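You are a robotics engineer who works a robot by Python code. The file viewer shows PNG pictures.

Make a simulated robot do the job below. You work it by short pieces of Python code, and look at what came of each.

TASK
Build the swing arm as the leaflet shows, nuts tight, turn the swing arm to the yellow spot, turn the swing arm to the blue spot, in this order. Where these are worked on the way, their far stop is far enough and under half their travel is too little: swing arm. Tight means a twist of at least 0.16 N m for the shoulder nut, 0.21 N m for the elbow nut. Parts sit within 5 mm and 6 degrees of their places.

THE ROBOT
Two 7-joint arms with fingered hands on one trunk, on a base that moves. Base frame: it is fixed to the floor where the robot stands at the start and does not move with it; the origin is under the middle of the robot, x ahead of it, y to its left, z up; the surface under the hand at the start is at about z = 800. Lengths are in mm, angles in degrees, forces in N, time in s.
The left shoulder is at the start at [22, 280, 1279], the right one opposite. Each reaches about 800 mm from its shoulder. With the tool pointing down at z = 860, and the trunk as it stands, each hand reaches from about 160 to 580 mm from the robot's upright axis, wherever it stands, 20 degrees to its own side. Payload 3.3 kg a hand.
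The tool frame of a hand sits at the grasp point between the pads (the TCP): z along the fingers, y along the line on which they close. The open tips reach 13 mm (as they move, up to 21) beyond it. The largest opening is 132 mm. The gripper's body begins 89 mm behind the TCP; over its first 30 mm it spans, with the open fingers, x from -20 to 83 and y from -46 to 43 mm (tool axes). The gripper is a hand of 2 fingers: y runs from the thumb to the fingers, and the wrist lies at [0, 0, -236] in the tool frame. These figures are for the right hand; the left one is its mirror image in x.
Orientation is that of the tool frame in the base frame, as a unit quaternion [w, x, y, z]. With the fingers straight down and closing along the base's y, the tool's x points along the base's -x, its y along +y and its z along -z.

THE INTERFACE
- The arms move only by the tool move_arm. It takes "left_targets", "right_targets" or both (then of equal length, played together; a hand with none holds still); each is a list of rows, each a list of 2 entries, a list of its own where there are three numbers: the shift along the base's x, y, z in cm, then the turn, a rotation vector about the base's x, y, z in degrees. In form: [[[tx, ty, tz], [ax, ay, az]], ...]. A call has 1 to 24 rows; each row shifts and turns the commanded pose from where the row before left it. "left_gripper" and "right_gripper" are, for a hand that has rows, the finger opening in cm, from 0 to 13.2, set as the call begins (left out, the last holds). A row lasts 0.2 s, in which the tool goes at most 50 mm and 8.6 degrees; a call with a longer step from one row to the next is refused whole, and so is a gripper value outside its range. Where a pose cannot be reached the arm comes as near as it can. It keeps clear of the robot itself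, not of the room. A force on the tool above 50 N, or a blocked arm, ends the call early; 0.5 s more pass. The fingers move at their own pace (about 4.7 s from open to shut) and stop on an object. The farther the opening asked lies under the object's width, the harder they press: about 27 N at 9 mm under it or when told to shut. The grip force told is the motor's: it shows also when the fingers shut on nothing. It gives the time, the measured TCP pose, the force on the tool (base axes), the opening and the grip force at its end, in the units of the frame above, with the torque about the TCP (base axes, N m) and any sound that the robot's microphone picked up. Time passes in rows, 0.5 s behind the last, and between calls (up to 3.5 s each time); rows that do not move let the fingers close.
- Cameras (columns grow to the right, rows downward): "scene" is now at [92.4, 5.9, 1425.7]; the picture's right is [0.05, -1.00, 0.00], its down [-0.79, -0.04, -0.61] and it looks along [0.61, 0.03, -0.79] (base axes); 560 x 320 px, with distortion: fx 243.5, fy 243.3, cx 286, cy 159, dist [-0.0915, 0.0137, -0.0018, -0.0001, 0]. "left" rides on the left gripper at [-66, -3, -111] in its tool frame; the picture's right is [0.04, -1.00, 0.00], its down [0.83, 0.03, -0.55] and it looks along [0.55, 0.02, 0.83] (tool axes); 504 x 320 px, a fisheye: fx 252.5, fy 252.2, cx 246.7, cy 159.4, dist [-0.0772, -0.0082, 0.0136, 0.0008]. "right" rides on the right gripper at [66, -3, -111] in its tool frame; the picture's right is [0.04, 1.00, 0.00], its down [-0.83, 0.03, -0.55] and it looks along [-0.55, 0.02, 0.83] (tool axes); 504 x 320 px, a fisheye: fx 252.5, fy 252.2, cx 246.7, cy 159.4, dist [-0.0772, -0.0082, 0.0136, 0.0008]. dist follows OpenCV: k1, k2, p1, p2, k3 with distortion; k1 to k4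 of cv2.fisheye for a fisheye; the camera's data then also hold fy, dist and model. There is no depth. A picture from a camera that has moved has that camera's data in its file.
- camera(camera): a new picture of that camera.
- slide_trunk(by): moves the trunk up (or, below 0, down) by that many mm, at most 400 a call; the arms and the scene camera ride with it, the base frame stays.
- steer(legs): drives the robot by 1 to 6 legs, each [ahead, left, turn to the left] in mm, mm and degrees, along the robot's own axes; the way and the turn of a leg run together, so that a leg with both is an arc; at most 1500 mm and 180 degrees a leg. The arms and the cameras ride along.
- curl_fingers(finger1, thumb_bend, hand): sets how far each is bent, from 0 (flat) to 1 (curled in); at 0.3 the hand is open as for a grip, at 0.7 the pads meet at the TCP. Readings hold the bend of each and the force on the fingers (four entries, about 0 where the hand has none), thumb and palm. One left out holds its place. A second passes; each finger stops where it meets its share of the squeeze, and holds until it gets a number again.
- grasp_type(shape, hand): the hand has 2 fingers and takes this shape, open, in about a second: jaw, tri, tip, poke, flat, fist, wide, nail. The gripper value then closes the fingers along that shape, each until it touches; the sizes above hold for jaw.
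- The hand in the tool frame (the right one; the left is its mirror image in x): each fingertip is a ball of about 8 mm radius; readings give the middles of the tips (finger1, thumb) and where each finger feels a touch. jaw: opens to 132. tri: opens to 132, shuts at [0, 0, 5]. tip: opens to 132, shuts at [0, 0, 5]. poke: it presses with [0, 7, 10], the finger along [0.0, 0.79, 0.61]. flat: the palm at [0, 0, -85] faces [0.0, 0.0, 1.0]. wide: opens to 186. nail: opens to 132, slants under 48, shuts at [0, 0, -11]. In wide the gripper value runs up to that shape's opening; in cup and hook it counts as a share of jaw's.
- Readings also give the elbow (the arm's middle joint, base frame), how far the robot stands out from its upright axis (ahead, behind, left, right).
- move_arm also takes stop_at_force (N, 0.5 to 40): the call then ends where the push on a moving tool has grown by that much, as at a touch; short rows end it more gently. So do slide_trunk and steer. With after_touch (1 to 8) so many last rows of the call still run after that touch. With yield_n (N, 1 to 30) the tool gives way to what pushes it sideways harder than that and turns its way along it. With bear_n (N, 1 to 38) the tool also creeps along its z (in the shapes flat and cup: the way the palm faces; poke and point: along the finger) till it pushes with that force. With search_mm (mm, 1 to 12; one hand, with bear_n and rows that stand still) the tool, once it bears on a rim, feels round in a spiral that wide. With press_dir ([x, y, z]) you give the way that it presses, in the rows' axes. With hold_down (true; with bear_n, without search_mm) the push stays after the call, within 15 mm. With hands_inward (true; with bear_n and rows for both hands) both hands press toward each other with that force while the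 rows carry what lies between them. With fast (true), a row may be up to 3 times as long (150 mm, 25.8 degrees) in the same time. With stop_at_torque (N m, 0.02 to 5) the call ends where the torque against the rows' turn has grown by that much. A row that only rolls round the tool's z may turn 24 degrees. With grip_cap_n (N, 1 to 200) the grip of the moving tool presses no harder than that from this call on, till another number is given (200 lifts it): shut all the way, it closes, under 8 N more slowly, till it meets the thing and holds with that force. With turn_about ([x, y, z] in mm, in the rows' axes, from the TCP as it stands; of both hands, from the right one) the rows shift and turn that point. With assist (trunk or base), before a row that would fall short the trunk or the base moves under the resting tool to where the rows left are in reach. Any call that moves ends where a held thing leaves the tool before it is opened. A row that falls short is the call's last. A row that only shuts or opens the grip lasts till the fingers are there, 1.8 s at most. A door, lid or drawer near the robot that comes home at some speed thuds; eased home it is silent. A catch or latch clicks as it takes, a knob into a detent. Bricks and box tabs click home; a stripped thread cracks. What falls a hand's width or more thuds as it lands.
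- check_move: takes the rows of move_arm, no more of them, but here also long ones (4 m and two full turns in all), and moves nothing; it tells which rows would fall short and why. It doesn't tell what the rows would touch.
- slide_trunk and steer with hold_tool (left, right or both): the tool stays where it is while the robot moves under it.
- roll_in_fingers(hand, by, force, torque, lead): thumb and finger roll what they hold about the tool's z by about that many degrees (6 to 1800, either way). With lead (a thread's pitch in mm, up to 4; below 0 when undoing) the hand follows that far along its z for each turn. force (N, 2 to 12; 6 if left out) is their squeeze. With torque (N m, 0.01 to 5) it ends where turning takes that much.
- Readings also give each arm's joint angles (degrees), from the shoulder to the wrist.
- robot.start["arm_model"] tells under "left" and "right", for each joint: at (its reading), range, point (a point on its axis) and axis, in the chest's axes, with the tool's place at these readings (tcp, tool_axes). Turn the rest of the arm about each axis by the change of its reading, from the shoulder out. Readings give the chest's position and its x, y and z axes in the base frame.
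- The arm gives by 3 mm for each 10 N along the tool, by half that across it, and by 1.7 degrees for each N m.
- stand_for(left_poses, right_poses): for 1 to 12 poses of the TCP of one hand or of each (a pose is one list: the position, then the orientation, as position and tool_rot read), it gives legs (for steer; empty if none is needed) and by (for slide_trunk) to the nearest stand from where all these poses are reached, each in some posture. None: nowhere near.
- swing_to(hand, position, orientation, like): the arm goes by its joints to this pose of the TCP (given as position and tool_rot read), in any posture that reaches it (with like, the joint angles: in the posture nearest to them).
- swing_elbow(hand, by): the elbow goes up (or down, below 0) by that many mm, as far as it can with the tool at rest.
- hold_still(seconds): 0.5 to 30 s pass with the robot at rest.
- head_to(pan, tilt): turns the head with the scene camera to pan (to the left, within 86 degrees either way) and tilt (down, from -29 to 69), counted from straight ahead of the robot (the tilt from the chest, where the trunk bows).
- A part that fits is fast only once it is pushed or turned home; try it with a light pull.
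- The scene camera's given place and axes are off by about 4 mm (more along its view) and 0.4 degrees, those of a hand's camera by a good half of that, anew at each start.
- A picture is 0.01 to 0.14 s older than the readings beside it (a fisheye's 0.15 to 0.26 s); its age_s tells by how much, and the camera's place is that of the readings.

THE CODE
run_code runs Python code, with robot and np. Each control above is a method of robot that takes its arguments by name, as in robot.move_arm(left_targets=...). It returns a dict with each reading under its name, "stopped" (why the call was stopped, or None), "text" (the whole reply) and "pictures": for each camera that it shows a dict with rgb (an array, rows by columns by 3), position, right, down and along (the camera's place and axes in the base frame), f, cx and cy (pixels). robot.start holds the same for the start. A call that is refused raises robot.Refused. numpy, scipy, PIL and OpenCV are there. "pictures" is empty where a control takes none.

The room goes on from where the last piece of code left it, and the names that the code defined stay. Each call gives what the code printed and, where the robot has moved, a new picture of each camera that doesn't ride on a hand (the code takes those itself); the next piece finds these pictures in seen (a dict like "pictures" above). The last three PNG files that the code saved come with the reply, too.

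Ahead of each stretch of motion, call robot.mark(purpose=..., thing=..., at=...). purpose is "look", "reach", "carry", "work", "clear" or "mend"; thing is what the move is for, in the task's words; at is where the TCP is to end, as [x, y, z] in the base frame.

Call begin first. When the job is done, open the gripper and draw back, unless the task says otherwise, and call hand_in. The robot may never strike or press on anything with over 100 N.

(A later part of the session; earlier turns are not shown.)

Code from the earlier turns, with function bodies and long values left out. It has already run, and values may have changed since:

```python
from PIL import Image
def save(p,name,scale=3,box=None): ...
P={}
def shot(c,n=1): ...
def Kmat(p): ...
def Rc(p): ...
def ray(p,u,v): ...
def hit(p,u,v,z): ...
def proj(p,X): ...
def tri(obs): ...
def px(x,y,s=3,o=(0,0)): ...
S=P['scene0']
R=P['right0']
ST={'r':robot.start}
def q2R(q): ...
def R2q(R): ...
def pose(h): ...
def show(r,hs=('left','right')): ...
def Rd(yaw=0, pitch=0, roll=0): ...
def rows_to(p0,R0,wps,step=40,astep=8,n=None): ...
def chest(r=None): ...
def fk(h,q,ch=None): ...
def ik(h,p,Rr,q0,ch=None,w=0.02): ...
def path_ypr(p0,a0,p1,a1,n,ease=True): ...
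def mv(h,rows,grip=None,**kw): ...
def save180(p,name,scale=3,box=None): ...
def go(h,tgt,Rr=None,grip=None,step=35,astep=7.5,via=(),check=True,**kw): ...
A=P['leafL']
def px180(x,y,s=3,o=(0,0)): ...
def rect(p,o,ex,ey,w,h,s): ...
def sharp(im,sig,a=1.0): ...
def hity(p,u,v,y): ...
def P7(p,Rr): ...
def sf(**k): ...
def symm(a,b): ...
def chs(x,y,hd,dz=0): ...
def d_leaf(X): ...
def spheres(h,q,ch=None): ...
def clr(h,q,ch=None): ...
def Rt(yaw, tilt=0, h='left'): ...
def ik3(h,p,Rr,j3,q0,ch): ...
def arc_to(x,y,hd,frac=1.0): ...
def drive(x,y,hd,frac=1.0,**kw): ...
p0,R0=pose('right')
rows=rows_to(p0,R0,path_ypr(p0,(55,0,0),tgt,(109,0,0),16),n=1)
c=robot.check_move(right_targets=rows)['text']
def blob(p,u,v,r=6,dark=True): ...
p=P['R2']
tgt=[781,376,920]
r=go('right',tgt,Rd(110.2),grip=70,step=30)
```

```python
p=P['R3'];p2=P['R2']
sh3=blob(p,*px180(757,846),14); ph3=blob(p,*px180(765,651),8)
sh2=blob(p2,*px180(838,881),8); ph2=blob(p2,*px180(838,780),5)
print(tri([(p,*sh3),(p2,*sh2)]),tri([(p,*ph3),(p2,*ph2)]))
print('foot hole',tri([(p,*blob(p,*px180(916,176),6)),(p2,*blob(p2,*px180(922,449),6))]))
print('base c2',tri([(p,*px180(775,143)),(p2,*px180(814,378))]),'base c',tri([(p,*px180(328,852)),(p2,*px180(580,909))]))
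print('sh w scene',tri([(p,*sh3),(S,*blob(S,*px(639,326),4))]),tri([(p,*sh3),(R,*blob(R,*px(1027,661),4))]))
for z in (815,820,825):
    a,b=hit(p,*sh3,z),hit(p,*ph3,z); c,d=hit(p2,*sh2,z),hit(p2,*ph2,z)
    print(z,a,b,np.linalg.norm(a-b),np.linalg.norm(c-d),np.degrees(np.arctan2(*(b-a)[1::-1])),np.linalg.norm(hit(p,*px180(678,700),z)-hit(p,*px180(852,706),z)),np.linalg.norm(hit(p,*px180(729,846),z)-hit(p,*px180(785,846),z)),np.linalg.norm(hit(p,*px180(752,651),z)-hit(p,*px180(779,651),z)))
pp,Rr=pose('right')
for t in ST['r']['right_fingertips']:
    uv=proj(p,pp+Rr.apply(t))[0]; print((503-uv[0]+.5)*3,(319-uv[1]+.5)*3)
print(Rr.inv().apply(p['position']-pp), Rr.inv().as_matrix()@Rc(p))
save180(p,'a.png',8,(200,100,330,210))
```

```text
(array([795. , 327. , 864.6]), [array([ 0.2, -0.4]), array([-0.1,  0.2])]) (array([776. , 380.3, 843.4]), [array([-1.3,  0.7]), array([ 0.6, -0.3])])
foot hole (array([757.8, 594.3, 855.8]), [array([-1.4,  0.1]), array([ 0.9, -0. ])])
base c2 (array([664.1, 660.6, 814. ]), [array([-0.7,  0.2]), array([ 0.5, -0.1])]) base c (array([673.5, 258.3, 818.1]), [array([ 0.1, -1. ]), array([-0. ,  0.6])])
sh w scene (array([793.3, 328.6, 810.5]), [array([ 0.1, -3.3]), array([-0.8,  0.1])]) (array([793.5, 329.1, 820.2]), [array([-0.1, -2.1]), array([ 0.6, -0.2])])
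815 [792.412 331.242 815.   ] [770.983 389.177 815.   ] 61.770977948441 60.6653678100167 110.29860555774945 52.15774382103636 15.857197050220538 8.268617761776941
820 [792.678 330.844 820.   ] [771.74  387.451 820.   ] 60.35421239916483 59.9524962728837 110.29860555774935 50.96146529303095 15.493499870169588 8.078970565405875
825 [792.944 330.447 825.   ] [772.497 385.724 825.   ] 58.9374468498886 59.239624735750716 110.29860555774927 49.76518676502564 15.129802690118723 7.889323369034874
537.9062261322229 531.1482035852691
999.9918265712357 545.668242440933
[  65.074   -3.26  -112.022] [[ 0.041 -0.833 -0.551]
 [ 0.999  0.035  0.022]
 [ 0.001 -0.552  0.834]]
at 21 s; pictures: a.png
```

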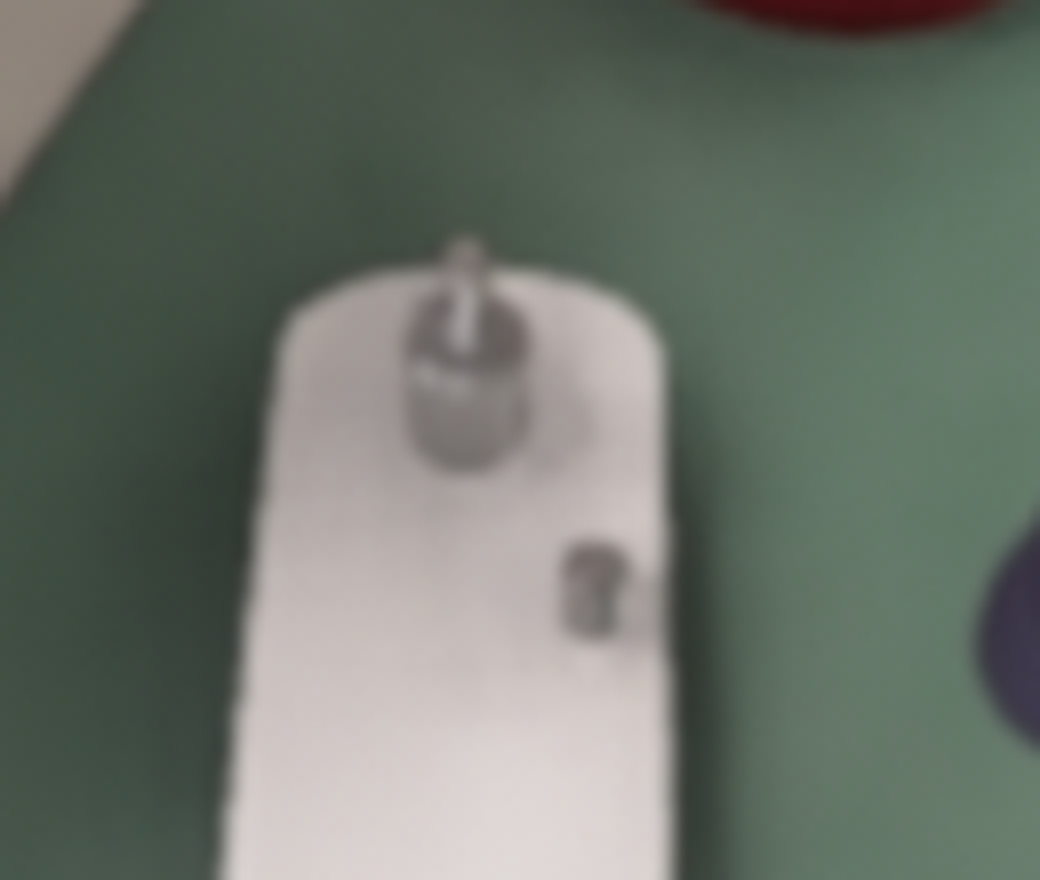

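```python
def ease_rows(d,rv,n):
    s=np.linspace(0,1,n+1); s=0.3*s+0.7*(3*s*s-2*s**3); w=np.diff(s)
    return [[list(map(float,np.array(d)*k/10)),list(map(float,np.array(rv)*k))] for k in w]
def goe(h,tgt,Rr=None,grip=None,n=None,check=True,**kw):
    p0,R0=pose(h); d=np.array(tgt,float)-p0; rv=np.zeros(3) if Rr is None else np.degrees((Rr*R0.inv()).as_rotvec())
    n=n or max(2,int(np.ceil(max(np.linalg.norm(d)/25,np.linalg.norm(rv)/6))))
    rows=ease_rows(d,rv,min(n,24))
    if check:
        c=robot.check_move(**{h+'_targets':rows})['text']
        if not c.startswith('every'): print('NOT MOVED',c); raise RuntimeError('short')
    return mv(h,rows,grip,**kw)
Z=[[0,0,0],[0,0,0]]
r=goe('right',[774.2,377.5,818],Rd(110.3),n=7); print(clr('right',r['right_joint angles']))
P['R4']=shot('right',5); save180(P['R4'],'a.png')
print(robot.camera(camera='right').keys())
```

```text
t 22.6 stopped: None {"right joints allow a turn about the tool's z of": [220.0, -140.0]}
   right [773.4, 379.3, 818.2] [0.0, 0.82, -0.572, -0.003] F [-0.4, -0.4, 0.5] T [-0.01, -0.01, -0.04] w 68.7 g 0.1 q [78.0, 31.0, -129.0, 29.9, -53.3, 31.2, -41.3]
60
dict_keys(['stopped', 'text', 'taken', 'pictures'])
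at 23 s; pictures: scene, a.png
```

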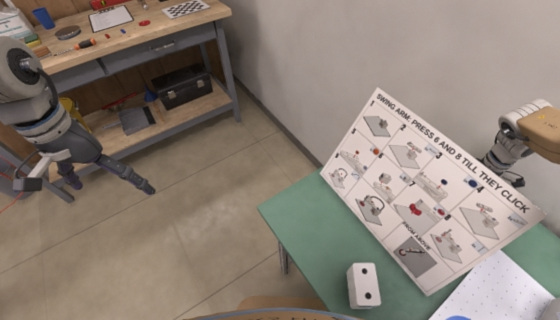

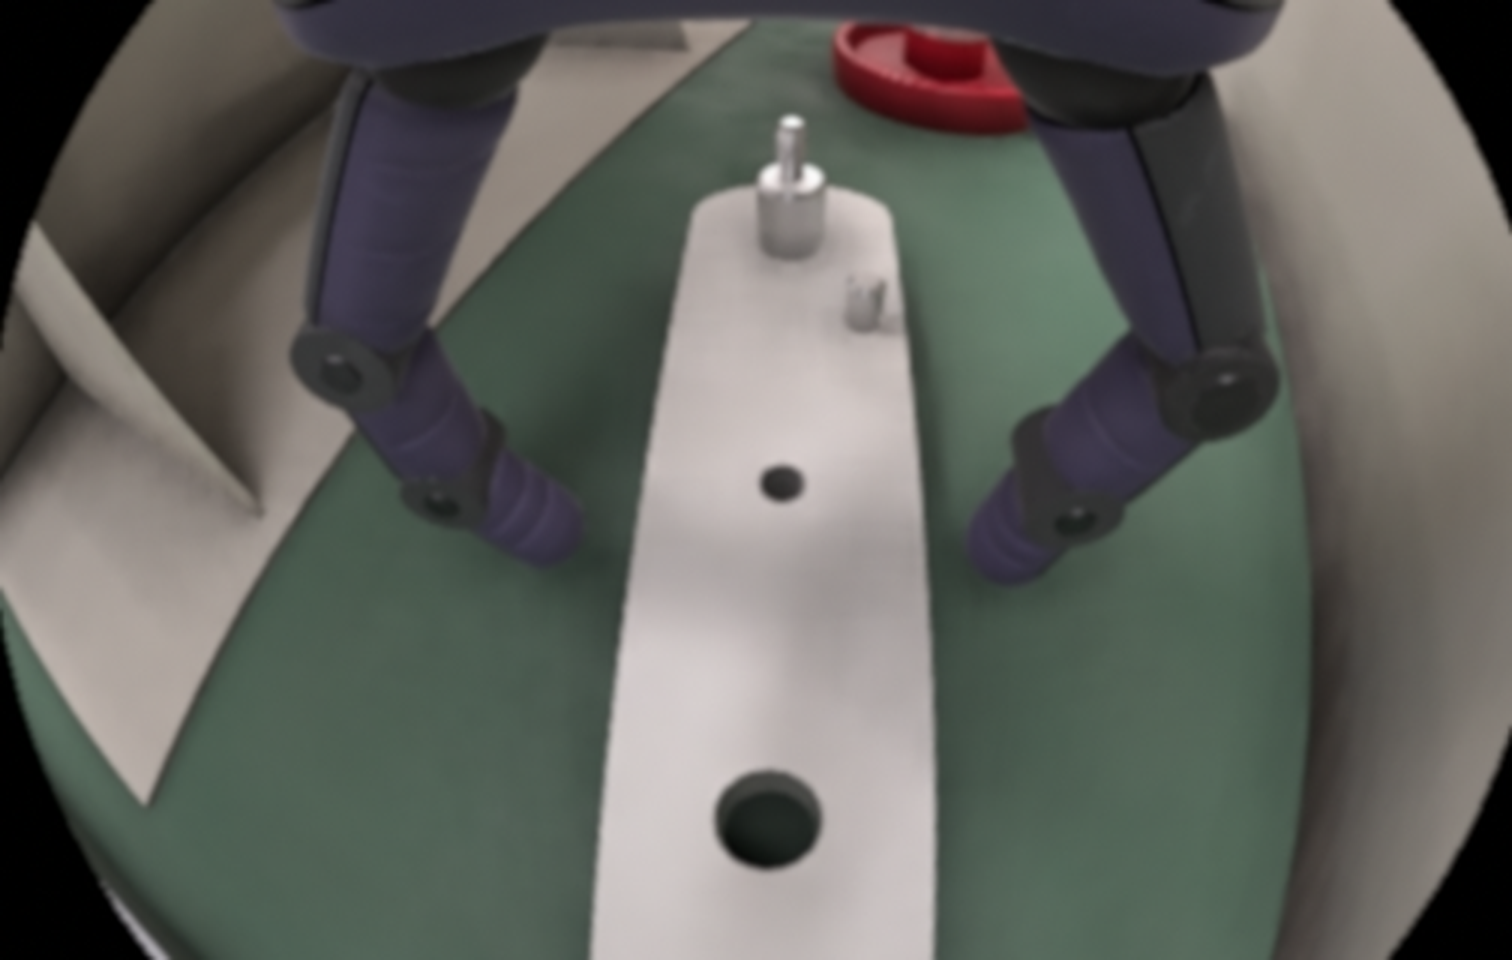

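```python
p=P['R4'];p3=P['R3']
sh4=blob(p,*px180(768,819),24); ph4=blob(p,*px180(782,483),12)
print(tri([(p,*ph4),(p3,*ph3)]),tri([(p,*sh4),(p3,*sh3)]))
print('studtop',tri([(p,*px180(792,122)),(p3,*px180(775,393))]),'studbase front',tri([(p,*px180(790,258)),(p3,*px180(774,476))]),'basec',tri([(p,*px180(146,803)),(p3,*px180(328,852))]))
for z in (817,820,823):
    a,b=hit(p,*sh4,z),hit(p,*ph4,z); c,d=hit(p3,*sh3,z),hit(p3,*ph3,z)
    print(z,a,b,np.linalg.norm(a-b),np.linalg.norm(c-d),np.linalg.norm(hit(p,*px180(623,600),z)-hit(p,*px180(930,612),z)),np.linalg.norm(hit(p,*px180(715,818),z)-hit(p,*px180(822,821),z)),hit(p,*px180(790,258),z),hit(p,*px180(862,331),z))
```

```text
(array([771.4, 389.6, 814.3]), [array([1.1, 0.1]), array([-0.7, -0. ])]) (array([793.8, 330. , 831.1]), [array([1.2, 0.4]), array([-0.6, -0.2])])
studtop (array([745.7, 459.3, 848. ]), [array([0.9, 0. ]), array([-0.6, -0. ])]) studbase front (array([749.1, 450.6, 814.4]), [array([0.8, 0.1]), array([-0.6, -0. ])]) basec (array([656.3, 253.1, 791.1]), [array([ 0. , -0.8]), array([0. , 0.6])])
817 [793.482 331.719 817.   ] [772.687 388.1   817.   ] 60.09384343438611 61.20427172873053 51.168936789171525 15.926146302246382 [750.835 447.745 817.   ] [773.992 430.758 817.   ]
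820 [793.652 331.362 820.   ] [773.406 386.254 820.   ] 58.506858132421684 60.35421239916483 49.81764444438706 15.505561452715236 [752.131 444.324 820.   ] [774.676 427.785 820.   ]
823 [793.821 331.005 823.   ] [774.125 384.408 823.   ] 56.91987283045726 59.50415306959912 48.46635209960255 15.084976603184112 [753.427 440.903 823.   ] [775.361 424.813 823.   ]
at 23 s; pictures: none, as the robot has not moved
```

```python
r=mv('right',[[[0,0,-.125],[0,0,0]]]*2+[Z]*5,grip=30)
print(r['right_fingertips'],r['right_finger forces']); print(r['text'])
P['R5']=shot('right',5); save180(P['R5'],'a.png')
```

```text
t 24.0 stopped: None {'left_mean force': [0.2, 0.12, -0.01], 'right_mean force': [0.86, -0.16, 0.68], 'right_touch': [[-0.4, 25.9, 5.1], [-0.2, -23.9, 3.9]], "right joints allow a turn about the tool's z of": [220.0, -140.0]}
   right [774.5, 380.3, 815.2] [0.001, 0.82, -0.572, -0.002] F [0.9, -0.2, 0.4] T [0.02, 0.03, -0.02] w 44.8 g 27.3 q [77.3, 30.4, -129.4, 28.9, -52.6, 31.8, -41.0]
[[0.2, 30.0, 4.4], [-0.3, -29.6, 3.8]] [25.4, 0.1, 0.1, 0.0, 26.0, 0.0]
time: 24.0
left_position: [-2.9, 712.2, 1070.3]
left_tool_rot: [0.001, 0.886, 0.464, -0.002]
left_contact_force: [-0.7, 0.5, 1.2]
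left_mean force: [0.2, 0.12, -0.01]
left_wrist_torque: [0.02, -0.02, 0.0]
left_width: 131.9
left_finger_force: 0.1
left_shape: jaw
left_bend: [0.3, 0.3]
left_finger forces: [0.1, 0.0, 0.0, 0.0, 0.0, 0.1]
left_fingertips: [[0.6, 73.3, 5.0], [-0.7, -74.4, 4.4]]
left_joint angles: [137.8, 53.4, -125.6, 132.2, -75.5, 22.3, 73.0]
left_elbow: [-209.8, 701.0, 1406.4]
right_position: [774.5, 380.3, 815.2]
right_tool_rot: [0.001, 0.82, -0.572, -0.002]
right_contact_force: [0.9, -0.2, 0.4]
right_mean force: [0.86, -0.16, 0.68]
right_wrist_torque: [0.02, 0.03, -0.02]
right_width: 44.8
right_finger_force: 27.3
right_shape: jaw
right_bend: [0.57, 0.56]
right_finger forces: [25.4, 0.1, 0.1, 0.0, 26.0, 0.0]
right_fingertips: [[0.2, 30.0, 4.4], [-0.3, -29.6, 3.8]]
right_touch: [[-0.4, 25.9, 5.1], [-0.2, -23.9, 3.9]]
right_joint angles: [77.3, 30.4, -129.4, 28.9, -52.6, 31.8, -41.0]
right_elbow: [599.5, 272.6, 1200.0]
right joints allow a turn about the tool's z of: [220.0, -140.0]
trunk travel left (down, up): [-560.0, 201.0]
robot x, y, heading: [107.4, 279.8, 55.6]
stands out: [521.0, 289.0, 571.0, 574.0]
chest position: [113.7, 285.5, 1278.1]
chest axes: [[0.5662, 0.8242, -0.0129], [-0.8242, 0.5663, 0.0002], [0.0075, 0.0106, 0.9999]]
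head pan, tilt: [3.0, 52.3]
at 24 s; pictures: scene, a.png
```

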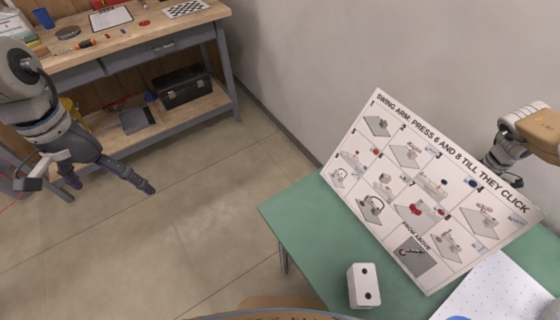

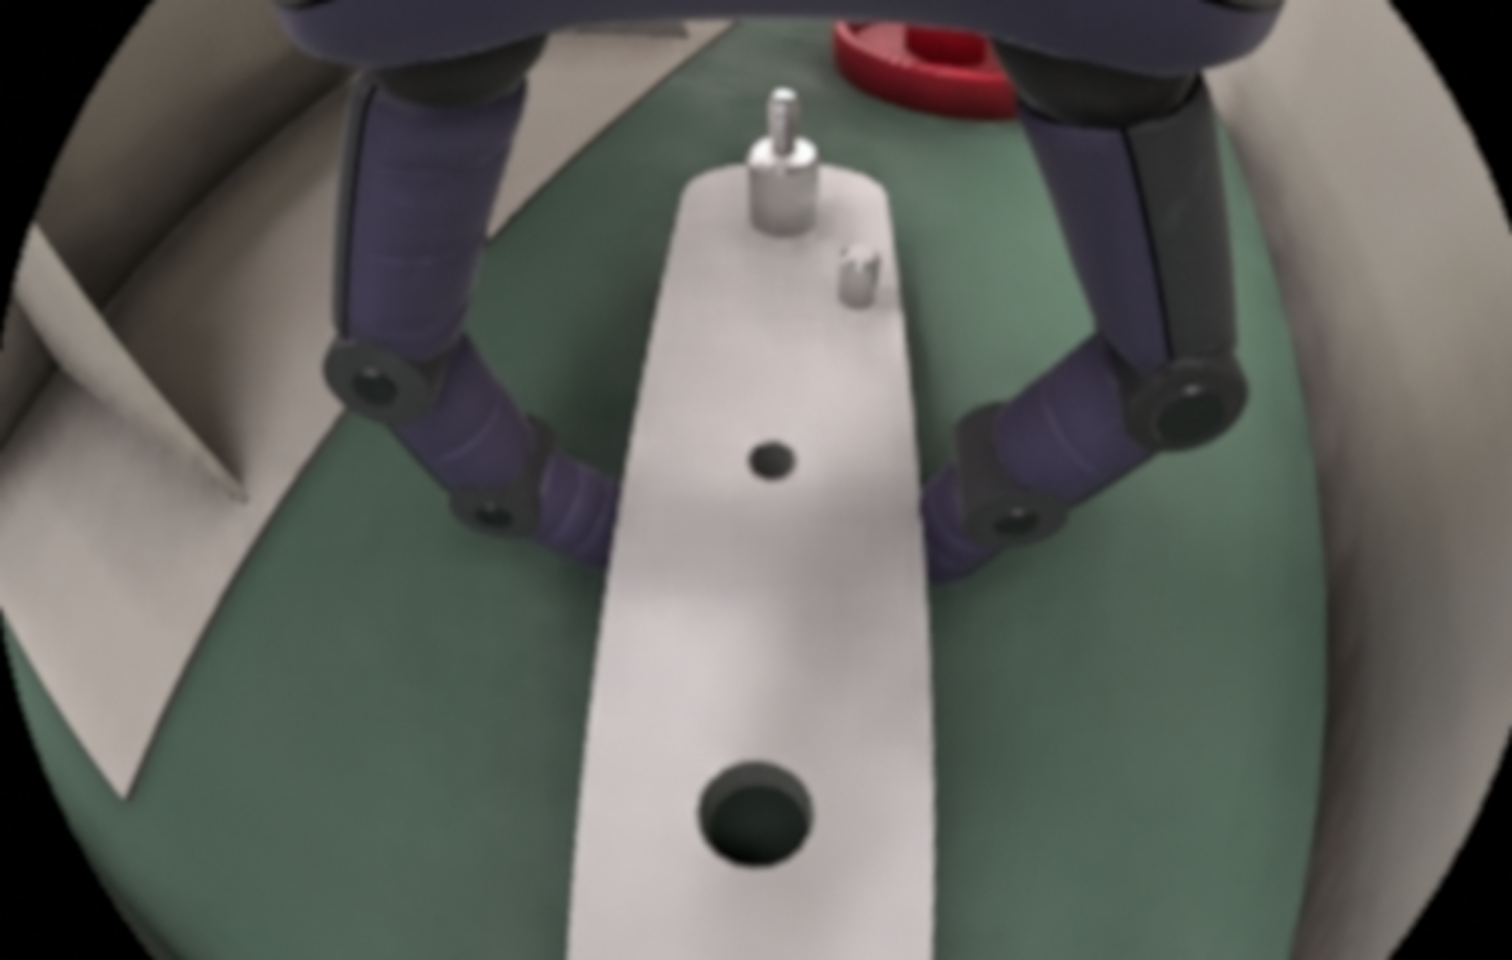

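```python
robot.mark(purpose='carry',thing='upper arm',at=[637,56,905])
r=goe('right',[775,320,975],Rd(120),n=10); print(r['right_fingertips'],r.get('right_touch'),r['right_elbow'])
P['R6']=shot('right',5); save180(P['R6'],'a.png')
```

```text
t 26.5 stopped: None {'right_touch': [[0.1, 25.8, 5.1], [0.0, -24.3, 3.5]], "right joints allow a turn about the tool's z of": [230.0, -120.0]}
   right [774.6, 318.6, 975.5] [0.0, 0.867, -0.499, 0.002] F [0.2, 0.4, -2.9] T [-0.01, 0.02, 0.0] w 44.7 g 26.9 q [107.8, 55.1, -122.9, 67.6, -76.3, 15.8, -53.0]
[[0.2, 30.0, 4.4], [0.2, -28.3, 4.2]] [[0.1, 25.8, 5.1], [0.0, -24.3, 3.5]] [639.9, 161.6, 1318.2]
at 26 s; pictures: scene, a.png
```

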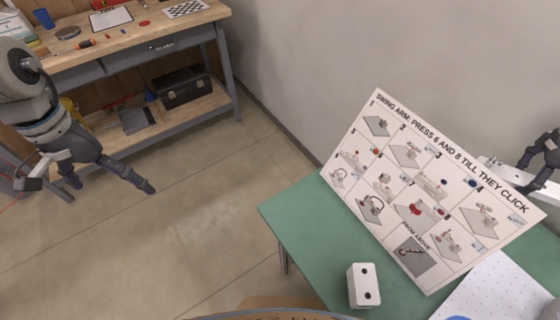

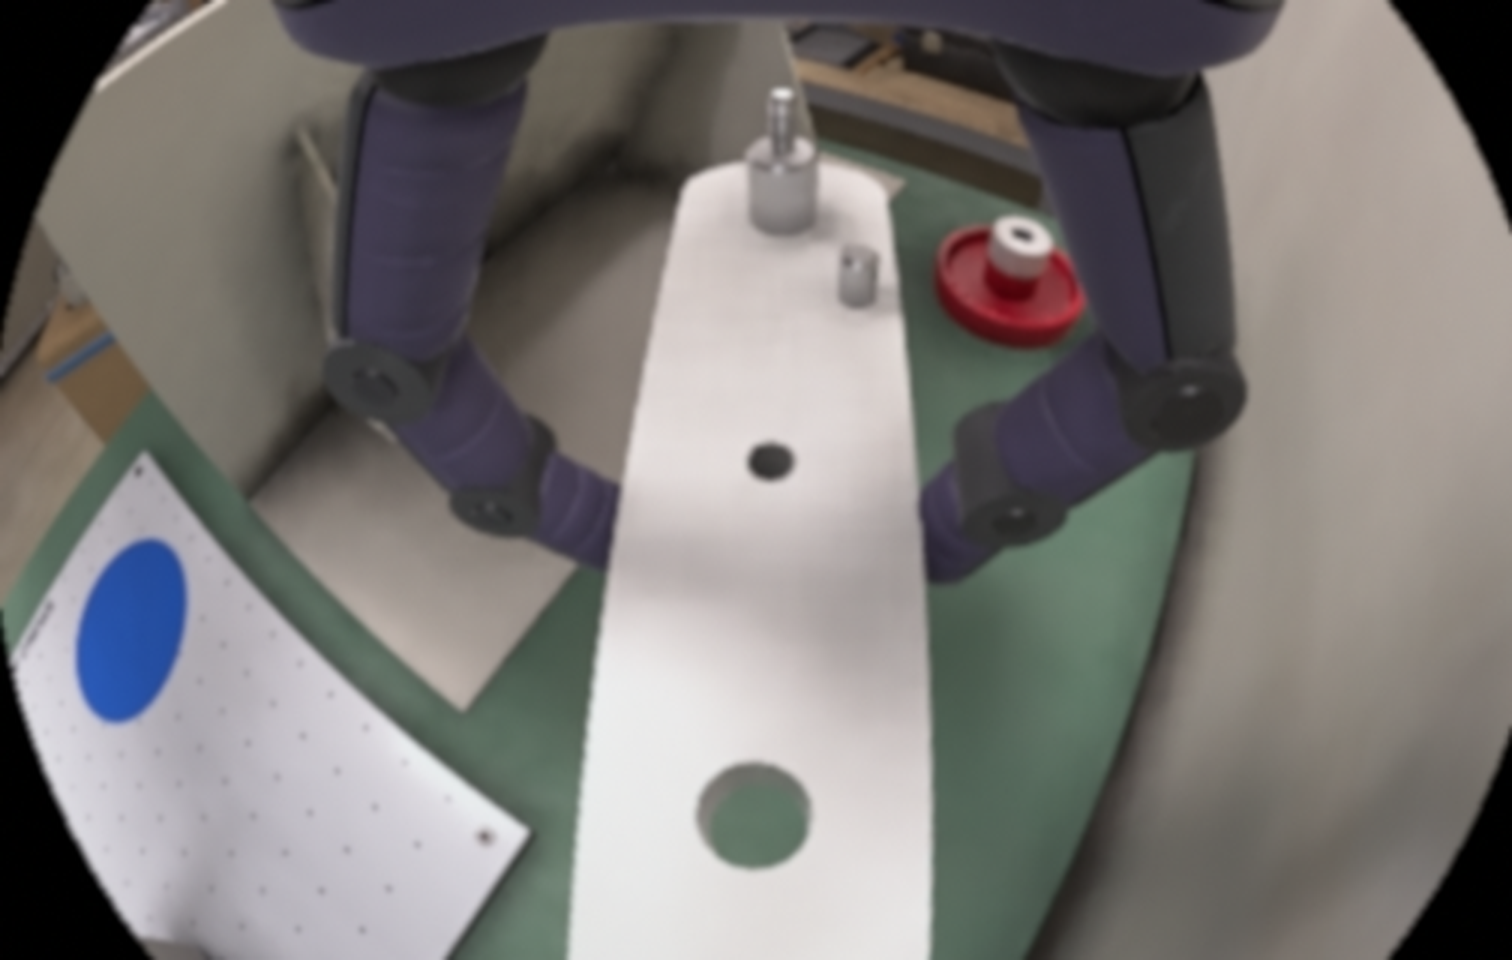

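```python
drive(110,250,28)
robot.mark(purpose='look',thing='shoulder stud',at=[637,56,905])
r=show(robot.head_to(pan=-46,tilt=52),'right')
P['R7']=shot('right',5); save180(P['R7'],'a.png'); P['S7']=shot('scene',5); save(P['S7'],'b.png')
```

```text
t 28.3 stopped: None {'right_touch': [[1.2, 25.9, 5.7], [0.1, -24.2, 4.0]]}
   left [213.0, 686.5, 1069.7] [-0.002, 0.971, 0.24, -0.003] F [0.6, 0.2, 0.4] T [-0.02, 0.01, -0.01] w 131.9 g 0.0 q [137.7, 53.3, -125.7, 132.1, -75.5, 22.3, 72.9]
   right [717.1, -24.7, 976.0] [0.001, 0.722, -0.692, 0.003] F [0.4, 0.5, -1.8] T [0.05, -0.05, -0.01] w 44.7 g 27.1 q [107.8, 55.2, -122.9, 67.7, -76.2, 15.7, -53.0]
   leg [-18. -24. -28.] base [113.4, 250.7, 27.9] chest [116.8, 253.0, 1278.0]
t 29.9 stopped: None {'right_touch': [[-0.7, 26.3, 4.7], [0.5, -23.5, 3.9]]}
   right [717.6, -24.4, 975.8] [0.001, 0.722, -0.692, 0.003] F [0.4, 0.7, -1.8] T [0.03, 0.02, 0.0] w 44.7 g 26.7 q [107.8, 55.2, -122.9, 67.6, -76.2, 15.7, -53.0]
at 30 s; pictures: scene, a.png, b.png
```

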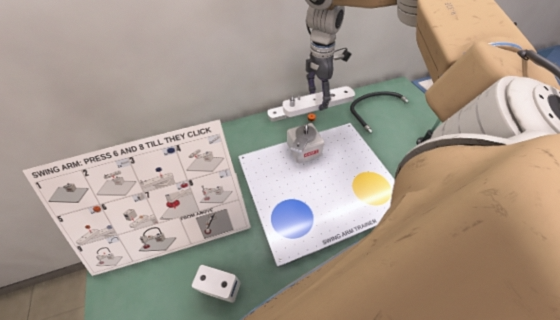

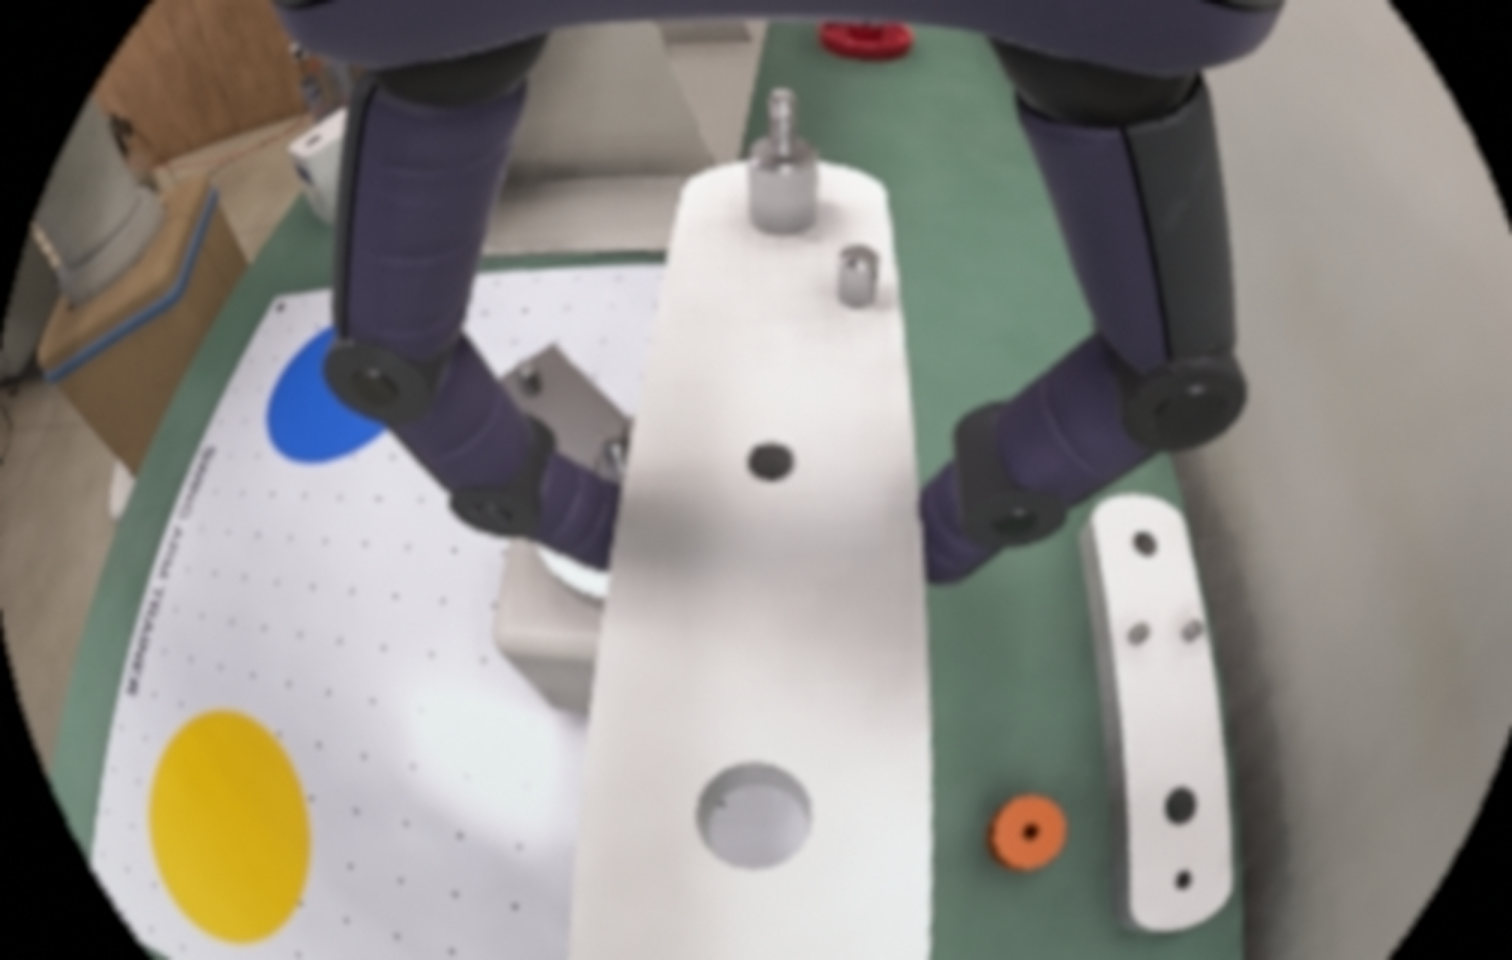

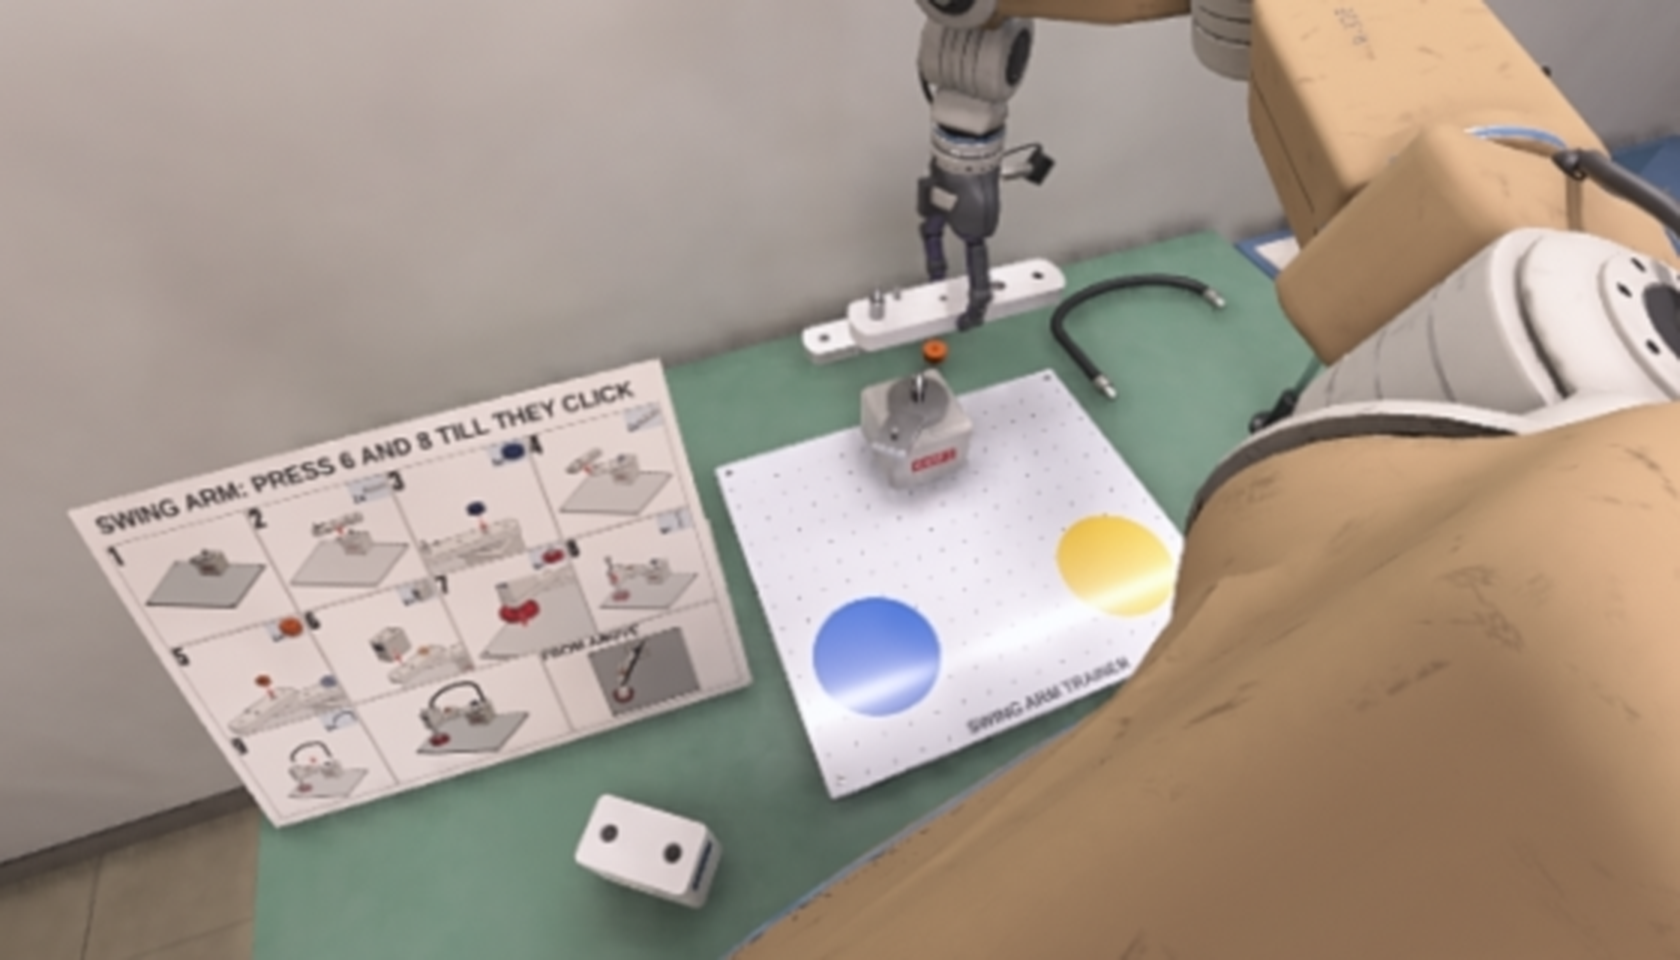

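```python
from PIL import ImageDraw
def zoom(p,c,half=(45,35),s=12,flip=None,pts=(),name=None,gam=1.0):
    # c: centre in raw pixels; ticks are labelled in raw pixels
    if flip is None: flip=p['model']=='fisheye'
    u0,v0=int(round(c[0]))-half[0],int(round(c[1]))-half[1]; W,H=2*half[0]+1,2*half[1]+1
    im=Image.fromarray((255*(p['rgb']/255.)**gam).astype(np.uint8)).crop((u0,v0,u0+W,v0+H)).resize((W*s,H*s),Image.BICUBIC)
    im=Image.fromarray(sharp(np.array(im),s*1.0,0.9))
    if flip: im=im.rotate(180)
    def T(u,v):
        x,y=(u-u0+.5)*s,(v-v0+.5)*s
        return (W*s-x,H*s-y) if flip else (x,y)
    d=ImageDraw.Draw(im)
    for u,v in pts:
        x,y=T(u,v); d.ellipse((x-1.5,y-1.5,x+1.5,y+1.5),fill=(255,0,0))
    if name: im.save(name)
    def inv(x,y):
        if flip: x,y=W*s-x,H*s-y
        return x/s-.5+u0,y/s-.5+v0
    return inv
za=zoom(P['R7'],px180(570,420),name='a.png')
zb=zoom(P['S7'],px(915,420),(30,25),16,name='b.png')
zc=zoom(P['leafR'],px180(1325,430),(40,40),12,name='c.png')
```

```text
at 30 s; pictures: a.png, b.png, c.png
```

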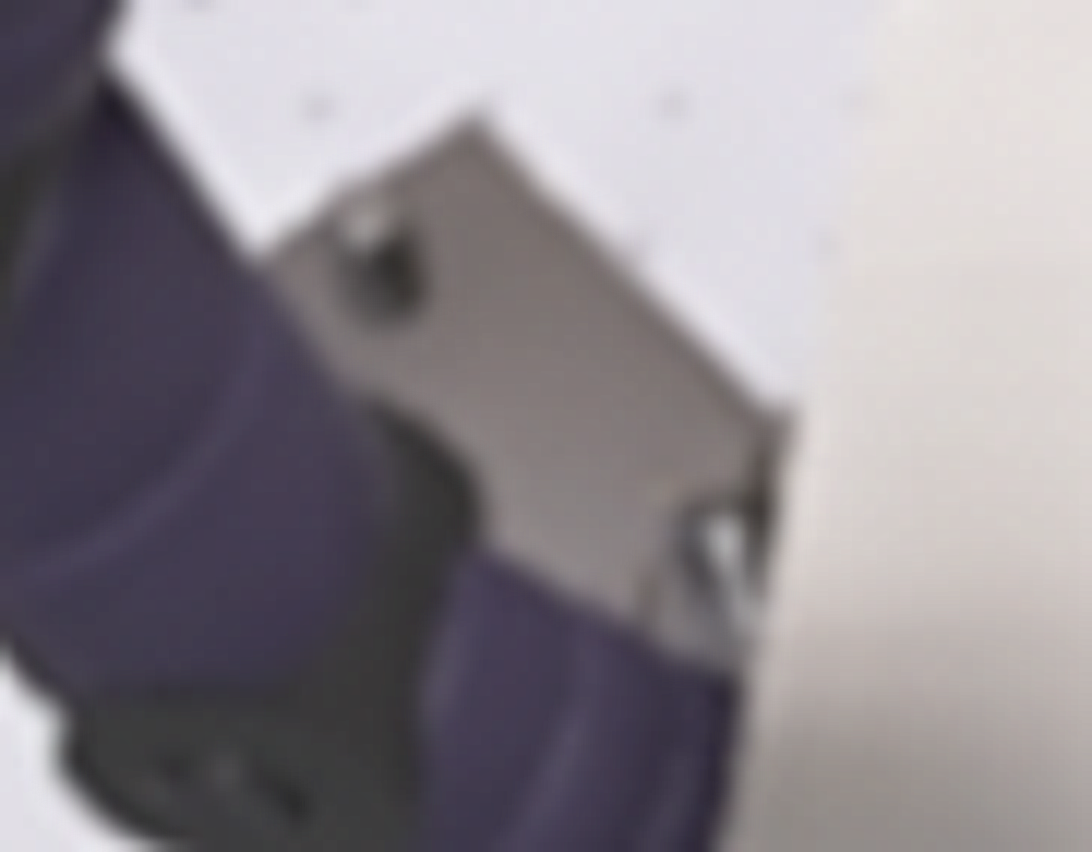

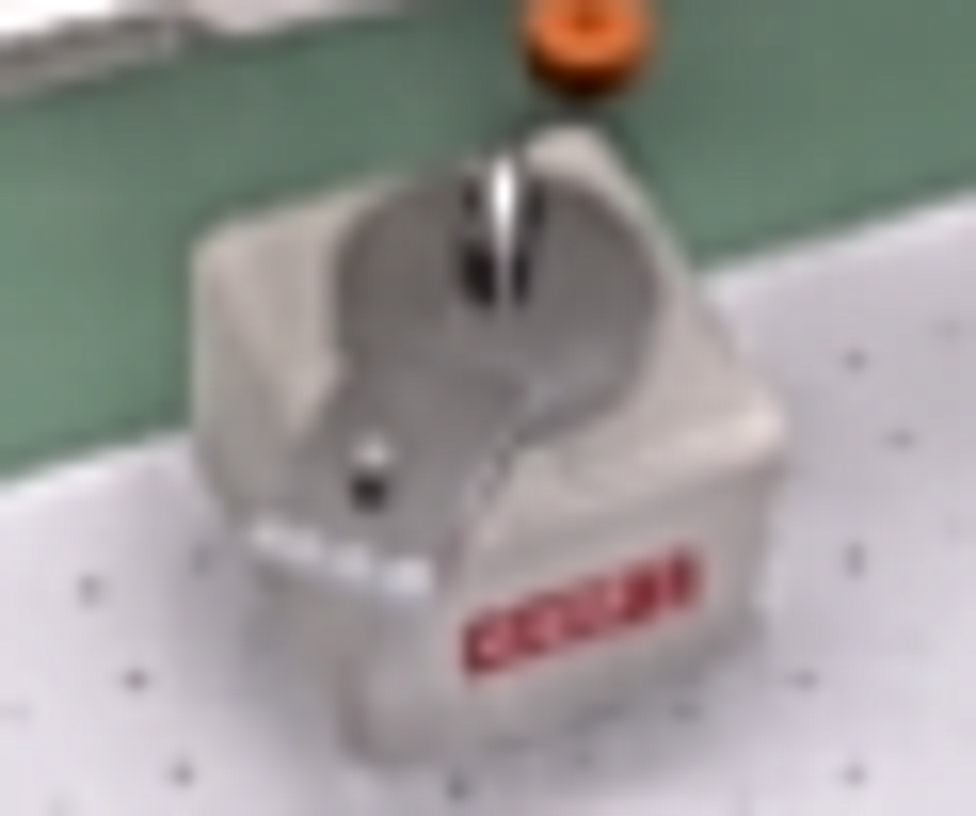

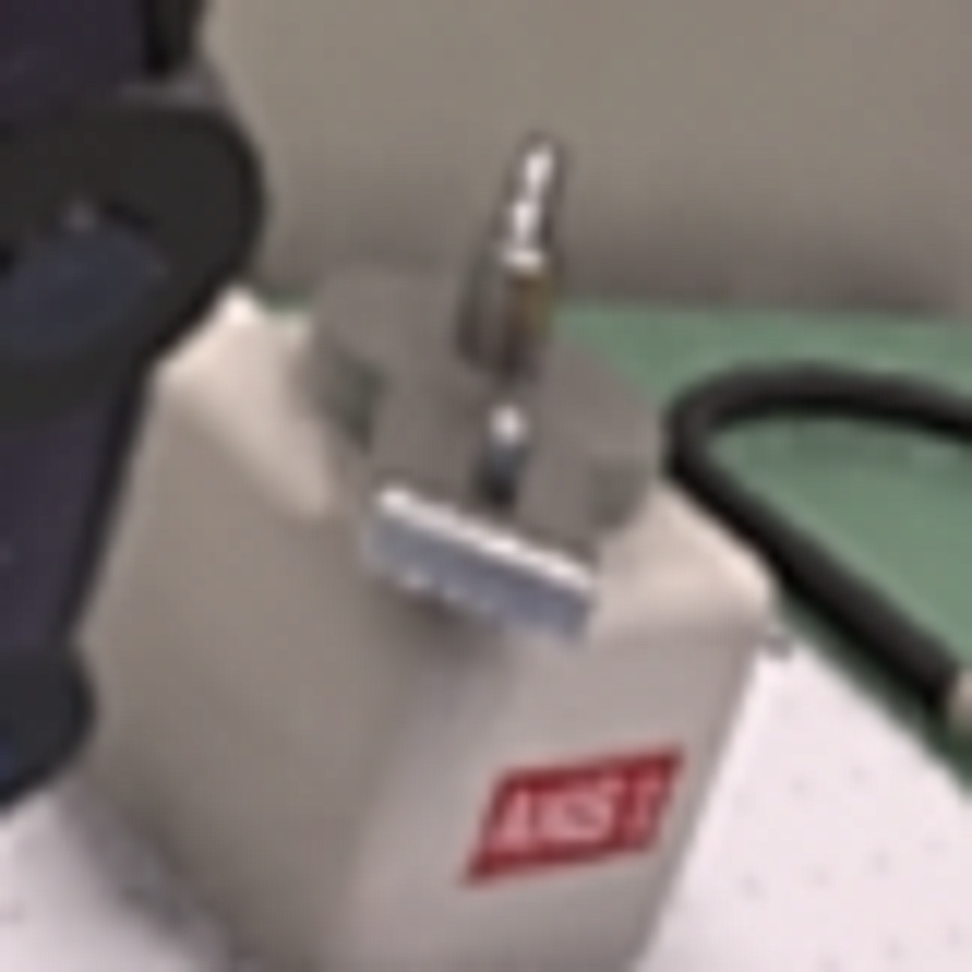

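```python
p=P['R7'];s7=P['S7'];B=P['leafR']
print('stud top',tri([(p,*za(702,515)),(B,*zc(540,140))]),tri([(p,*za(702,515)),(s7,*zb(503,135))]))
print('pin top',tri([(p,*za(362,225)),(B,*zc(508,418))]),tri([(p,*za(362,225)),(s7,*zb(372,448))]))
print('pin base',tri([(p,*za(390,288)),(B,*zc(497,490))]))
print('lever corner',tri([(p,*za(473,108)),(B,*zc(378,485))]),tri([(p,*za(473,108)),(s7,*zb(255,515))]))
print('stud base',tri([(s7,*zb(497,292)),(B,*zc(505,360))]))
def az(d): return float(np.degrees(np.arctan2(d[1],d[0])))
z=890
print('edge',az(hit(p,*za(500,135),z)-hit(p,*za(750,400),z)),az(hit(p,*za(270,245),z)-hit(p,*za(455,118),z))-90, 'scene',az(hit(s7,*zb(368,492),z)-hit(s7,*zb(497,292),z)),'left',az(hit(B,*zc(497,490),z)-hit(B,*zc(505,360),z)))
print(hit(p,*za(390,288),z),hit(p,*za(702,515),z+37))
# nominal hand-camera model in the tool frame
def toolcam(h,p):
    q=dict(p); q.update(TC[h]); return q
TC={}
def mk(pos,r,d,a):
    M=np.array([r,d,a],float).T; U,_,V=np.linalg.svd(M); M=U@V
    return dict(position=np.array(pos,float),right=M[:,0],down=M[:,1],along=M[:,2])
TC['right']=mk([65.5,-3,-111.8],[.04,.999,0],[-.833,.033,-.552],[-.552,.021,.834])
TC['left']=mk([-65.5,-3,-111.5],[.04,-.999,0],[.833,.033,-.552],[.552,.021,.834])
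pp,Rr=pose('right'); print(Rr.inv().apply(p['position']-pp), Rr.inv().as_matrix()@Rc(p))
t=toolcam('right',P['R5'])
for zt in (-8,-7,-6,-5):
    a=hit(t,*px180(754,815),zt); b=hit(t,*blob(p,*px180(771,461),12),zt); print(zt,a,b,np.linalg.norm(a-b),hit(t,*px180(607,580),zt),hit(t,*px180(926,592),zt))
```

```text
stud top (array([674.1,  18.9, 932.2]), [array([ 0.7, -0.5]), array([0.3, 0.2])]) (array([673.4,  18.9, 931.2]), [array([ 1.3, -1.3]), array([-0.4, -0.2])])
pin top (array([629.9,  61.8, 909. ]), [array([ 1.5, -0.9]), array([0.8, 0.5])]) (array([629.3,  60.7, 908.3]), [array([ 2.2, -2.2]), array([-0.9, -0.5])])
pin base (array([629.1,  62.2, 899.5]), [array([ 2.2, -1.4]), array([1.3, 0.8])])
lever corner (array([631.1,  84.4, 898.9]), [array([ 1.5, -1.1]), array([1. , 0.7])]) (array([630.1,  82.9, 898.1]), [array([ 2.6, -2.5]), array([-1.1, -0.7])])
stud base (array([665.9,  20.7, 899.1]), [array([-0.4, -0.4]), array([-0.6, -0.8])])
edge 136.10270348397688 -220.52071534027246 scene 134.5989150948216 left 135.74422717885537
[626.221  72.002 890.   ] [672.829  23.126 927.   ]
[  66.486   -4.812 -110.909] [[ 0.042 -0.831 -0.554]
 [ 0.999  0.034  0.024]
 [-0.001 -0.555  0.832]]
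-8 [51.531 -0.323 -8.   ] [-6.747 -0.214 -8.   ] 58.27743216477681 [16.433 24.151 -8.   ] [ 16.511 -25.063  -8.   ]
-7 [51.396 -0.297 -7.   ] [-7.443 -0.187 -7.   ] 58.83887178100782 [15.961 24.412 -7.   ] [ 16.039 -25.276  -7.   ]
-6 [51.261 -0.271 -6.   ] [-8.139 -0.16  -6.   ] 59.4003113972388 [15.488 24.674 -6.   ] [ 15.567 -25.489  -6.   ]
-5 [51.127 -0.246 -5.   ] [-8.835 -0.133 -5.   ] 59.96175101346979 [15.015 24.935 -5.   ] [ 15.095 -25.701  -5.   ]
at 30 s; pictures: none, as the robot has not moved
```

```python
robot.mark(purpose='carry',thing='upper arm',at=[635,55,911])
r=goe('right',[635.2,54.6,954],Rd(136),n=10)
P['R8']=shot('right',5); save180(P['R8'],'a.png'); za=zoom(P['R8'],px180(754,815),(30,26),16,name='b.png')
P['S8']=shot('scene',5); zb=zoom(P['S8'],px(915,400),(45,35),12,name='c.png')
```

```text
t 32.9 stopped: None {'right_touch': [[0.8, 26.1, 4.5], [-0.5, -24.6, 4.5]], "right joints allow a turn about the tool's z of": [240.0, -110.0]}
   right [636.2, 55.6, 953.8] [-0.002, 0.927, -0.376, -0.001] F [-0.6, 0.3, -2.6] T [0.02, 0.03, -0.01] w 44.7 g 27.3 q [107.2, 57.0, -119.9, 99.3, -72.7, 6.5, -67.1]
at 33 s; pictures: scene, a.png, b.png, c.png
```

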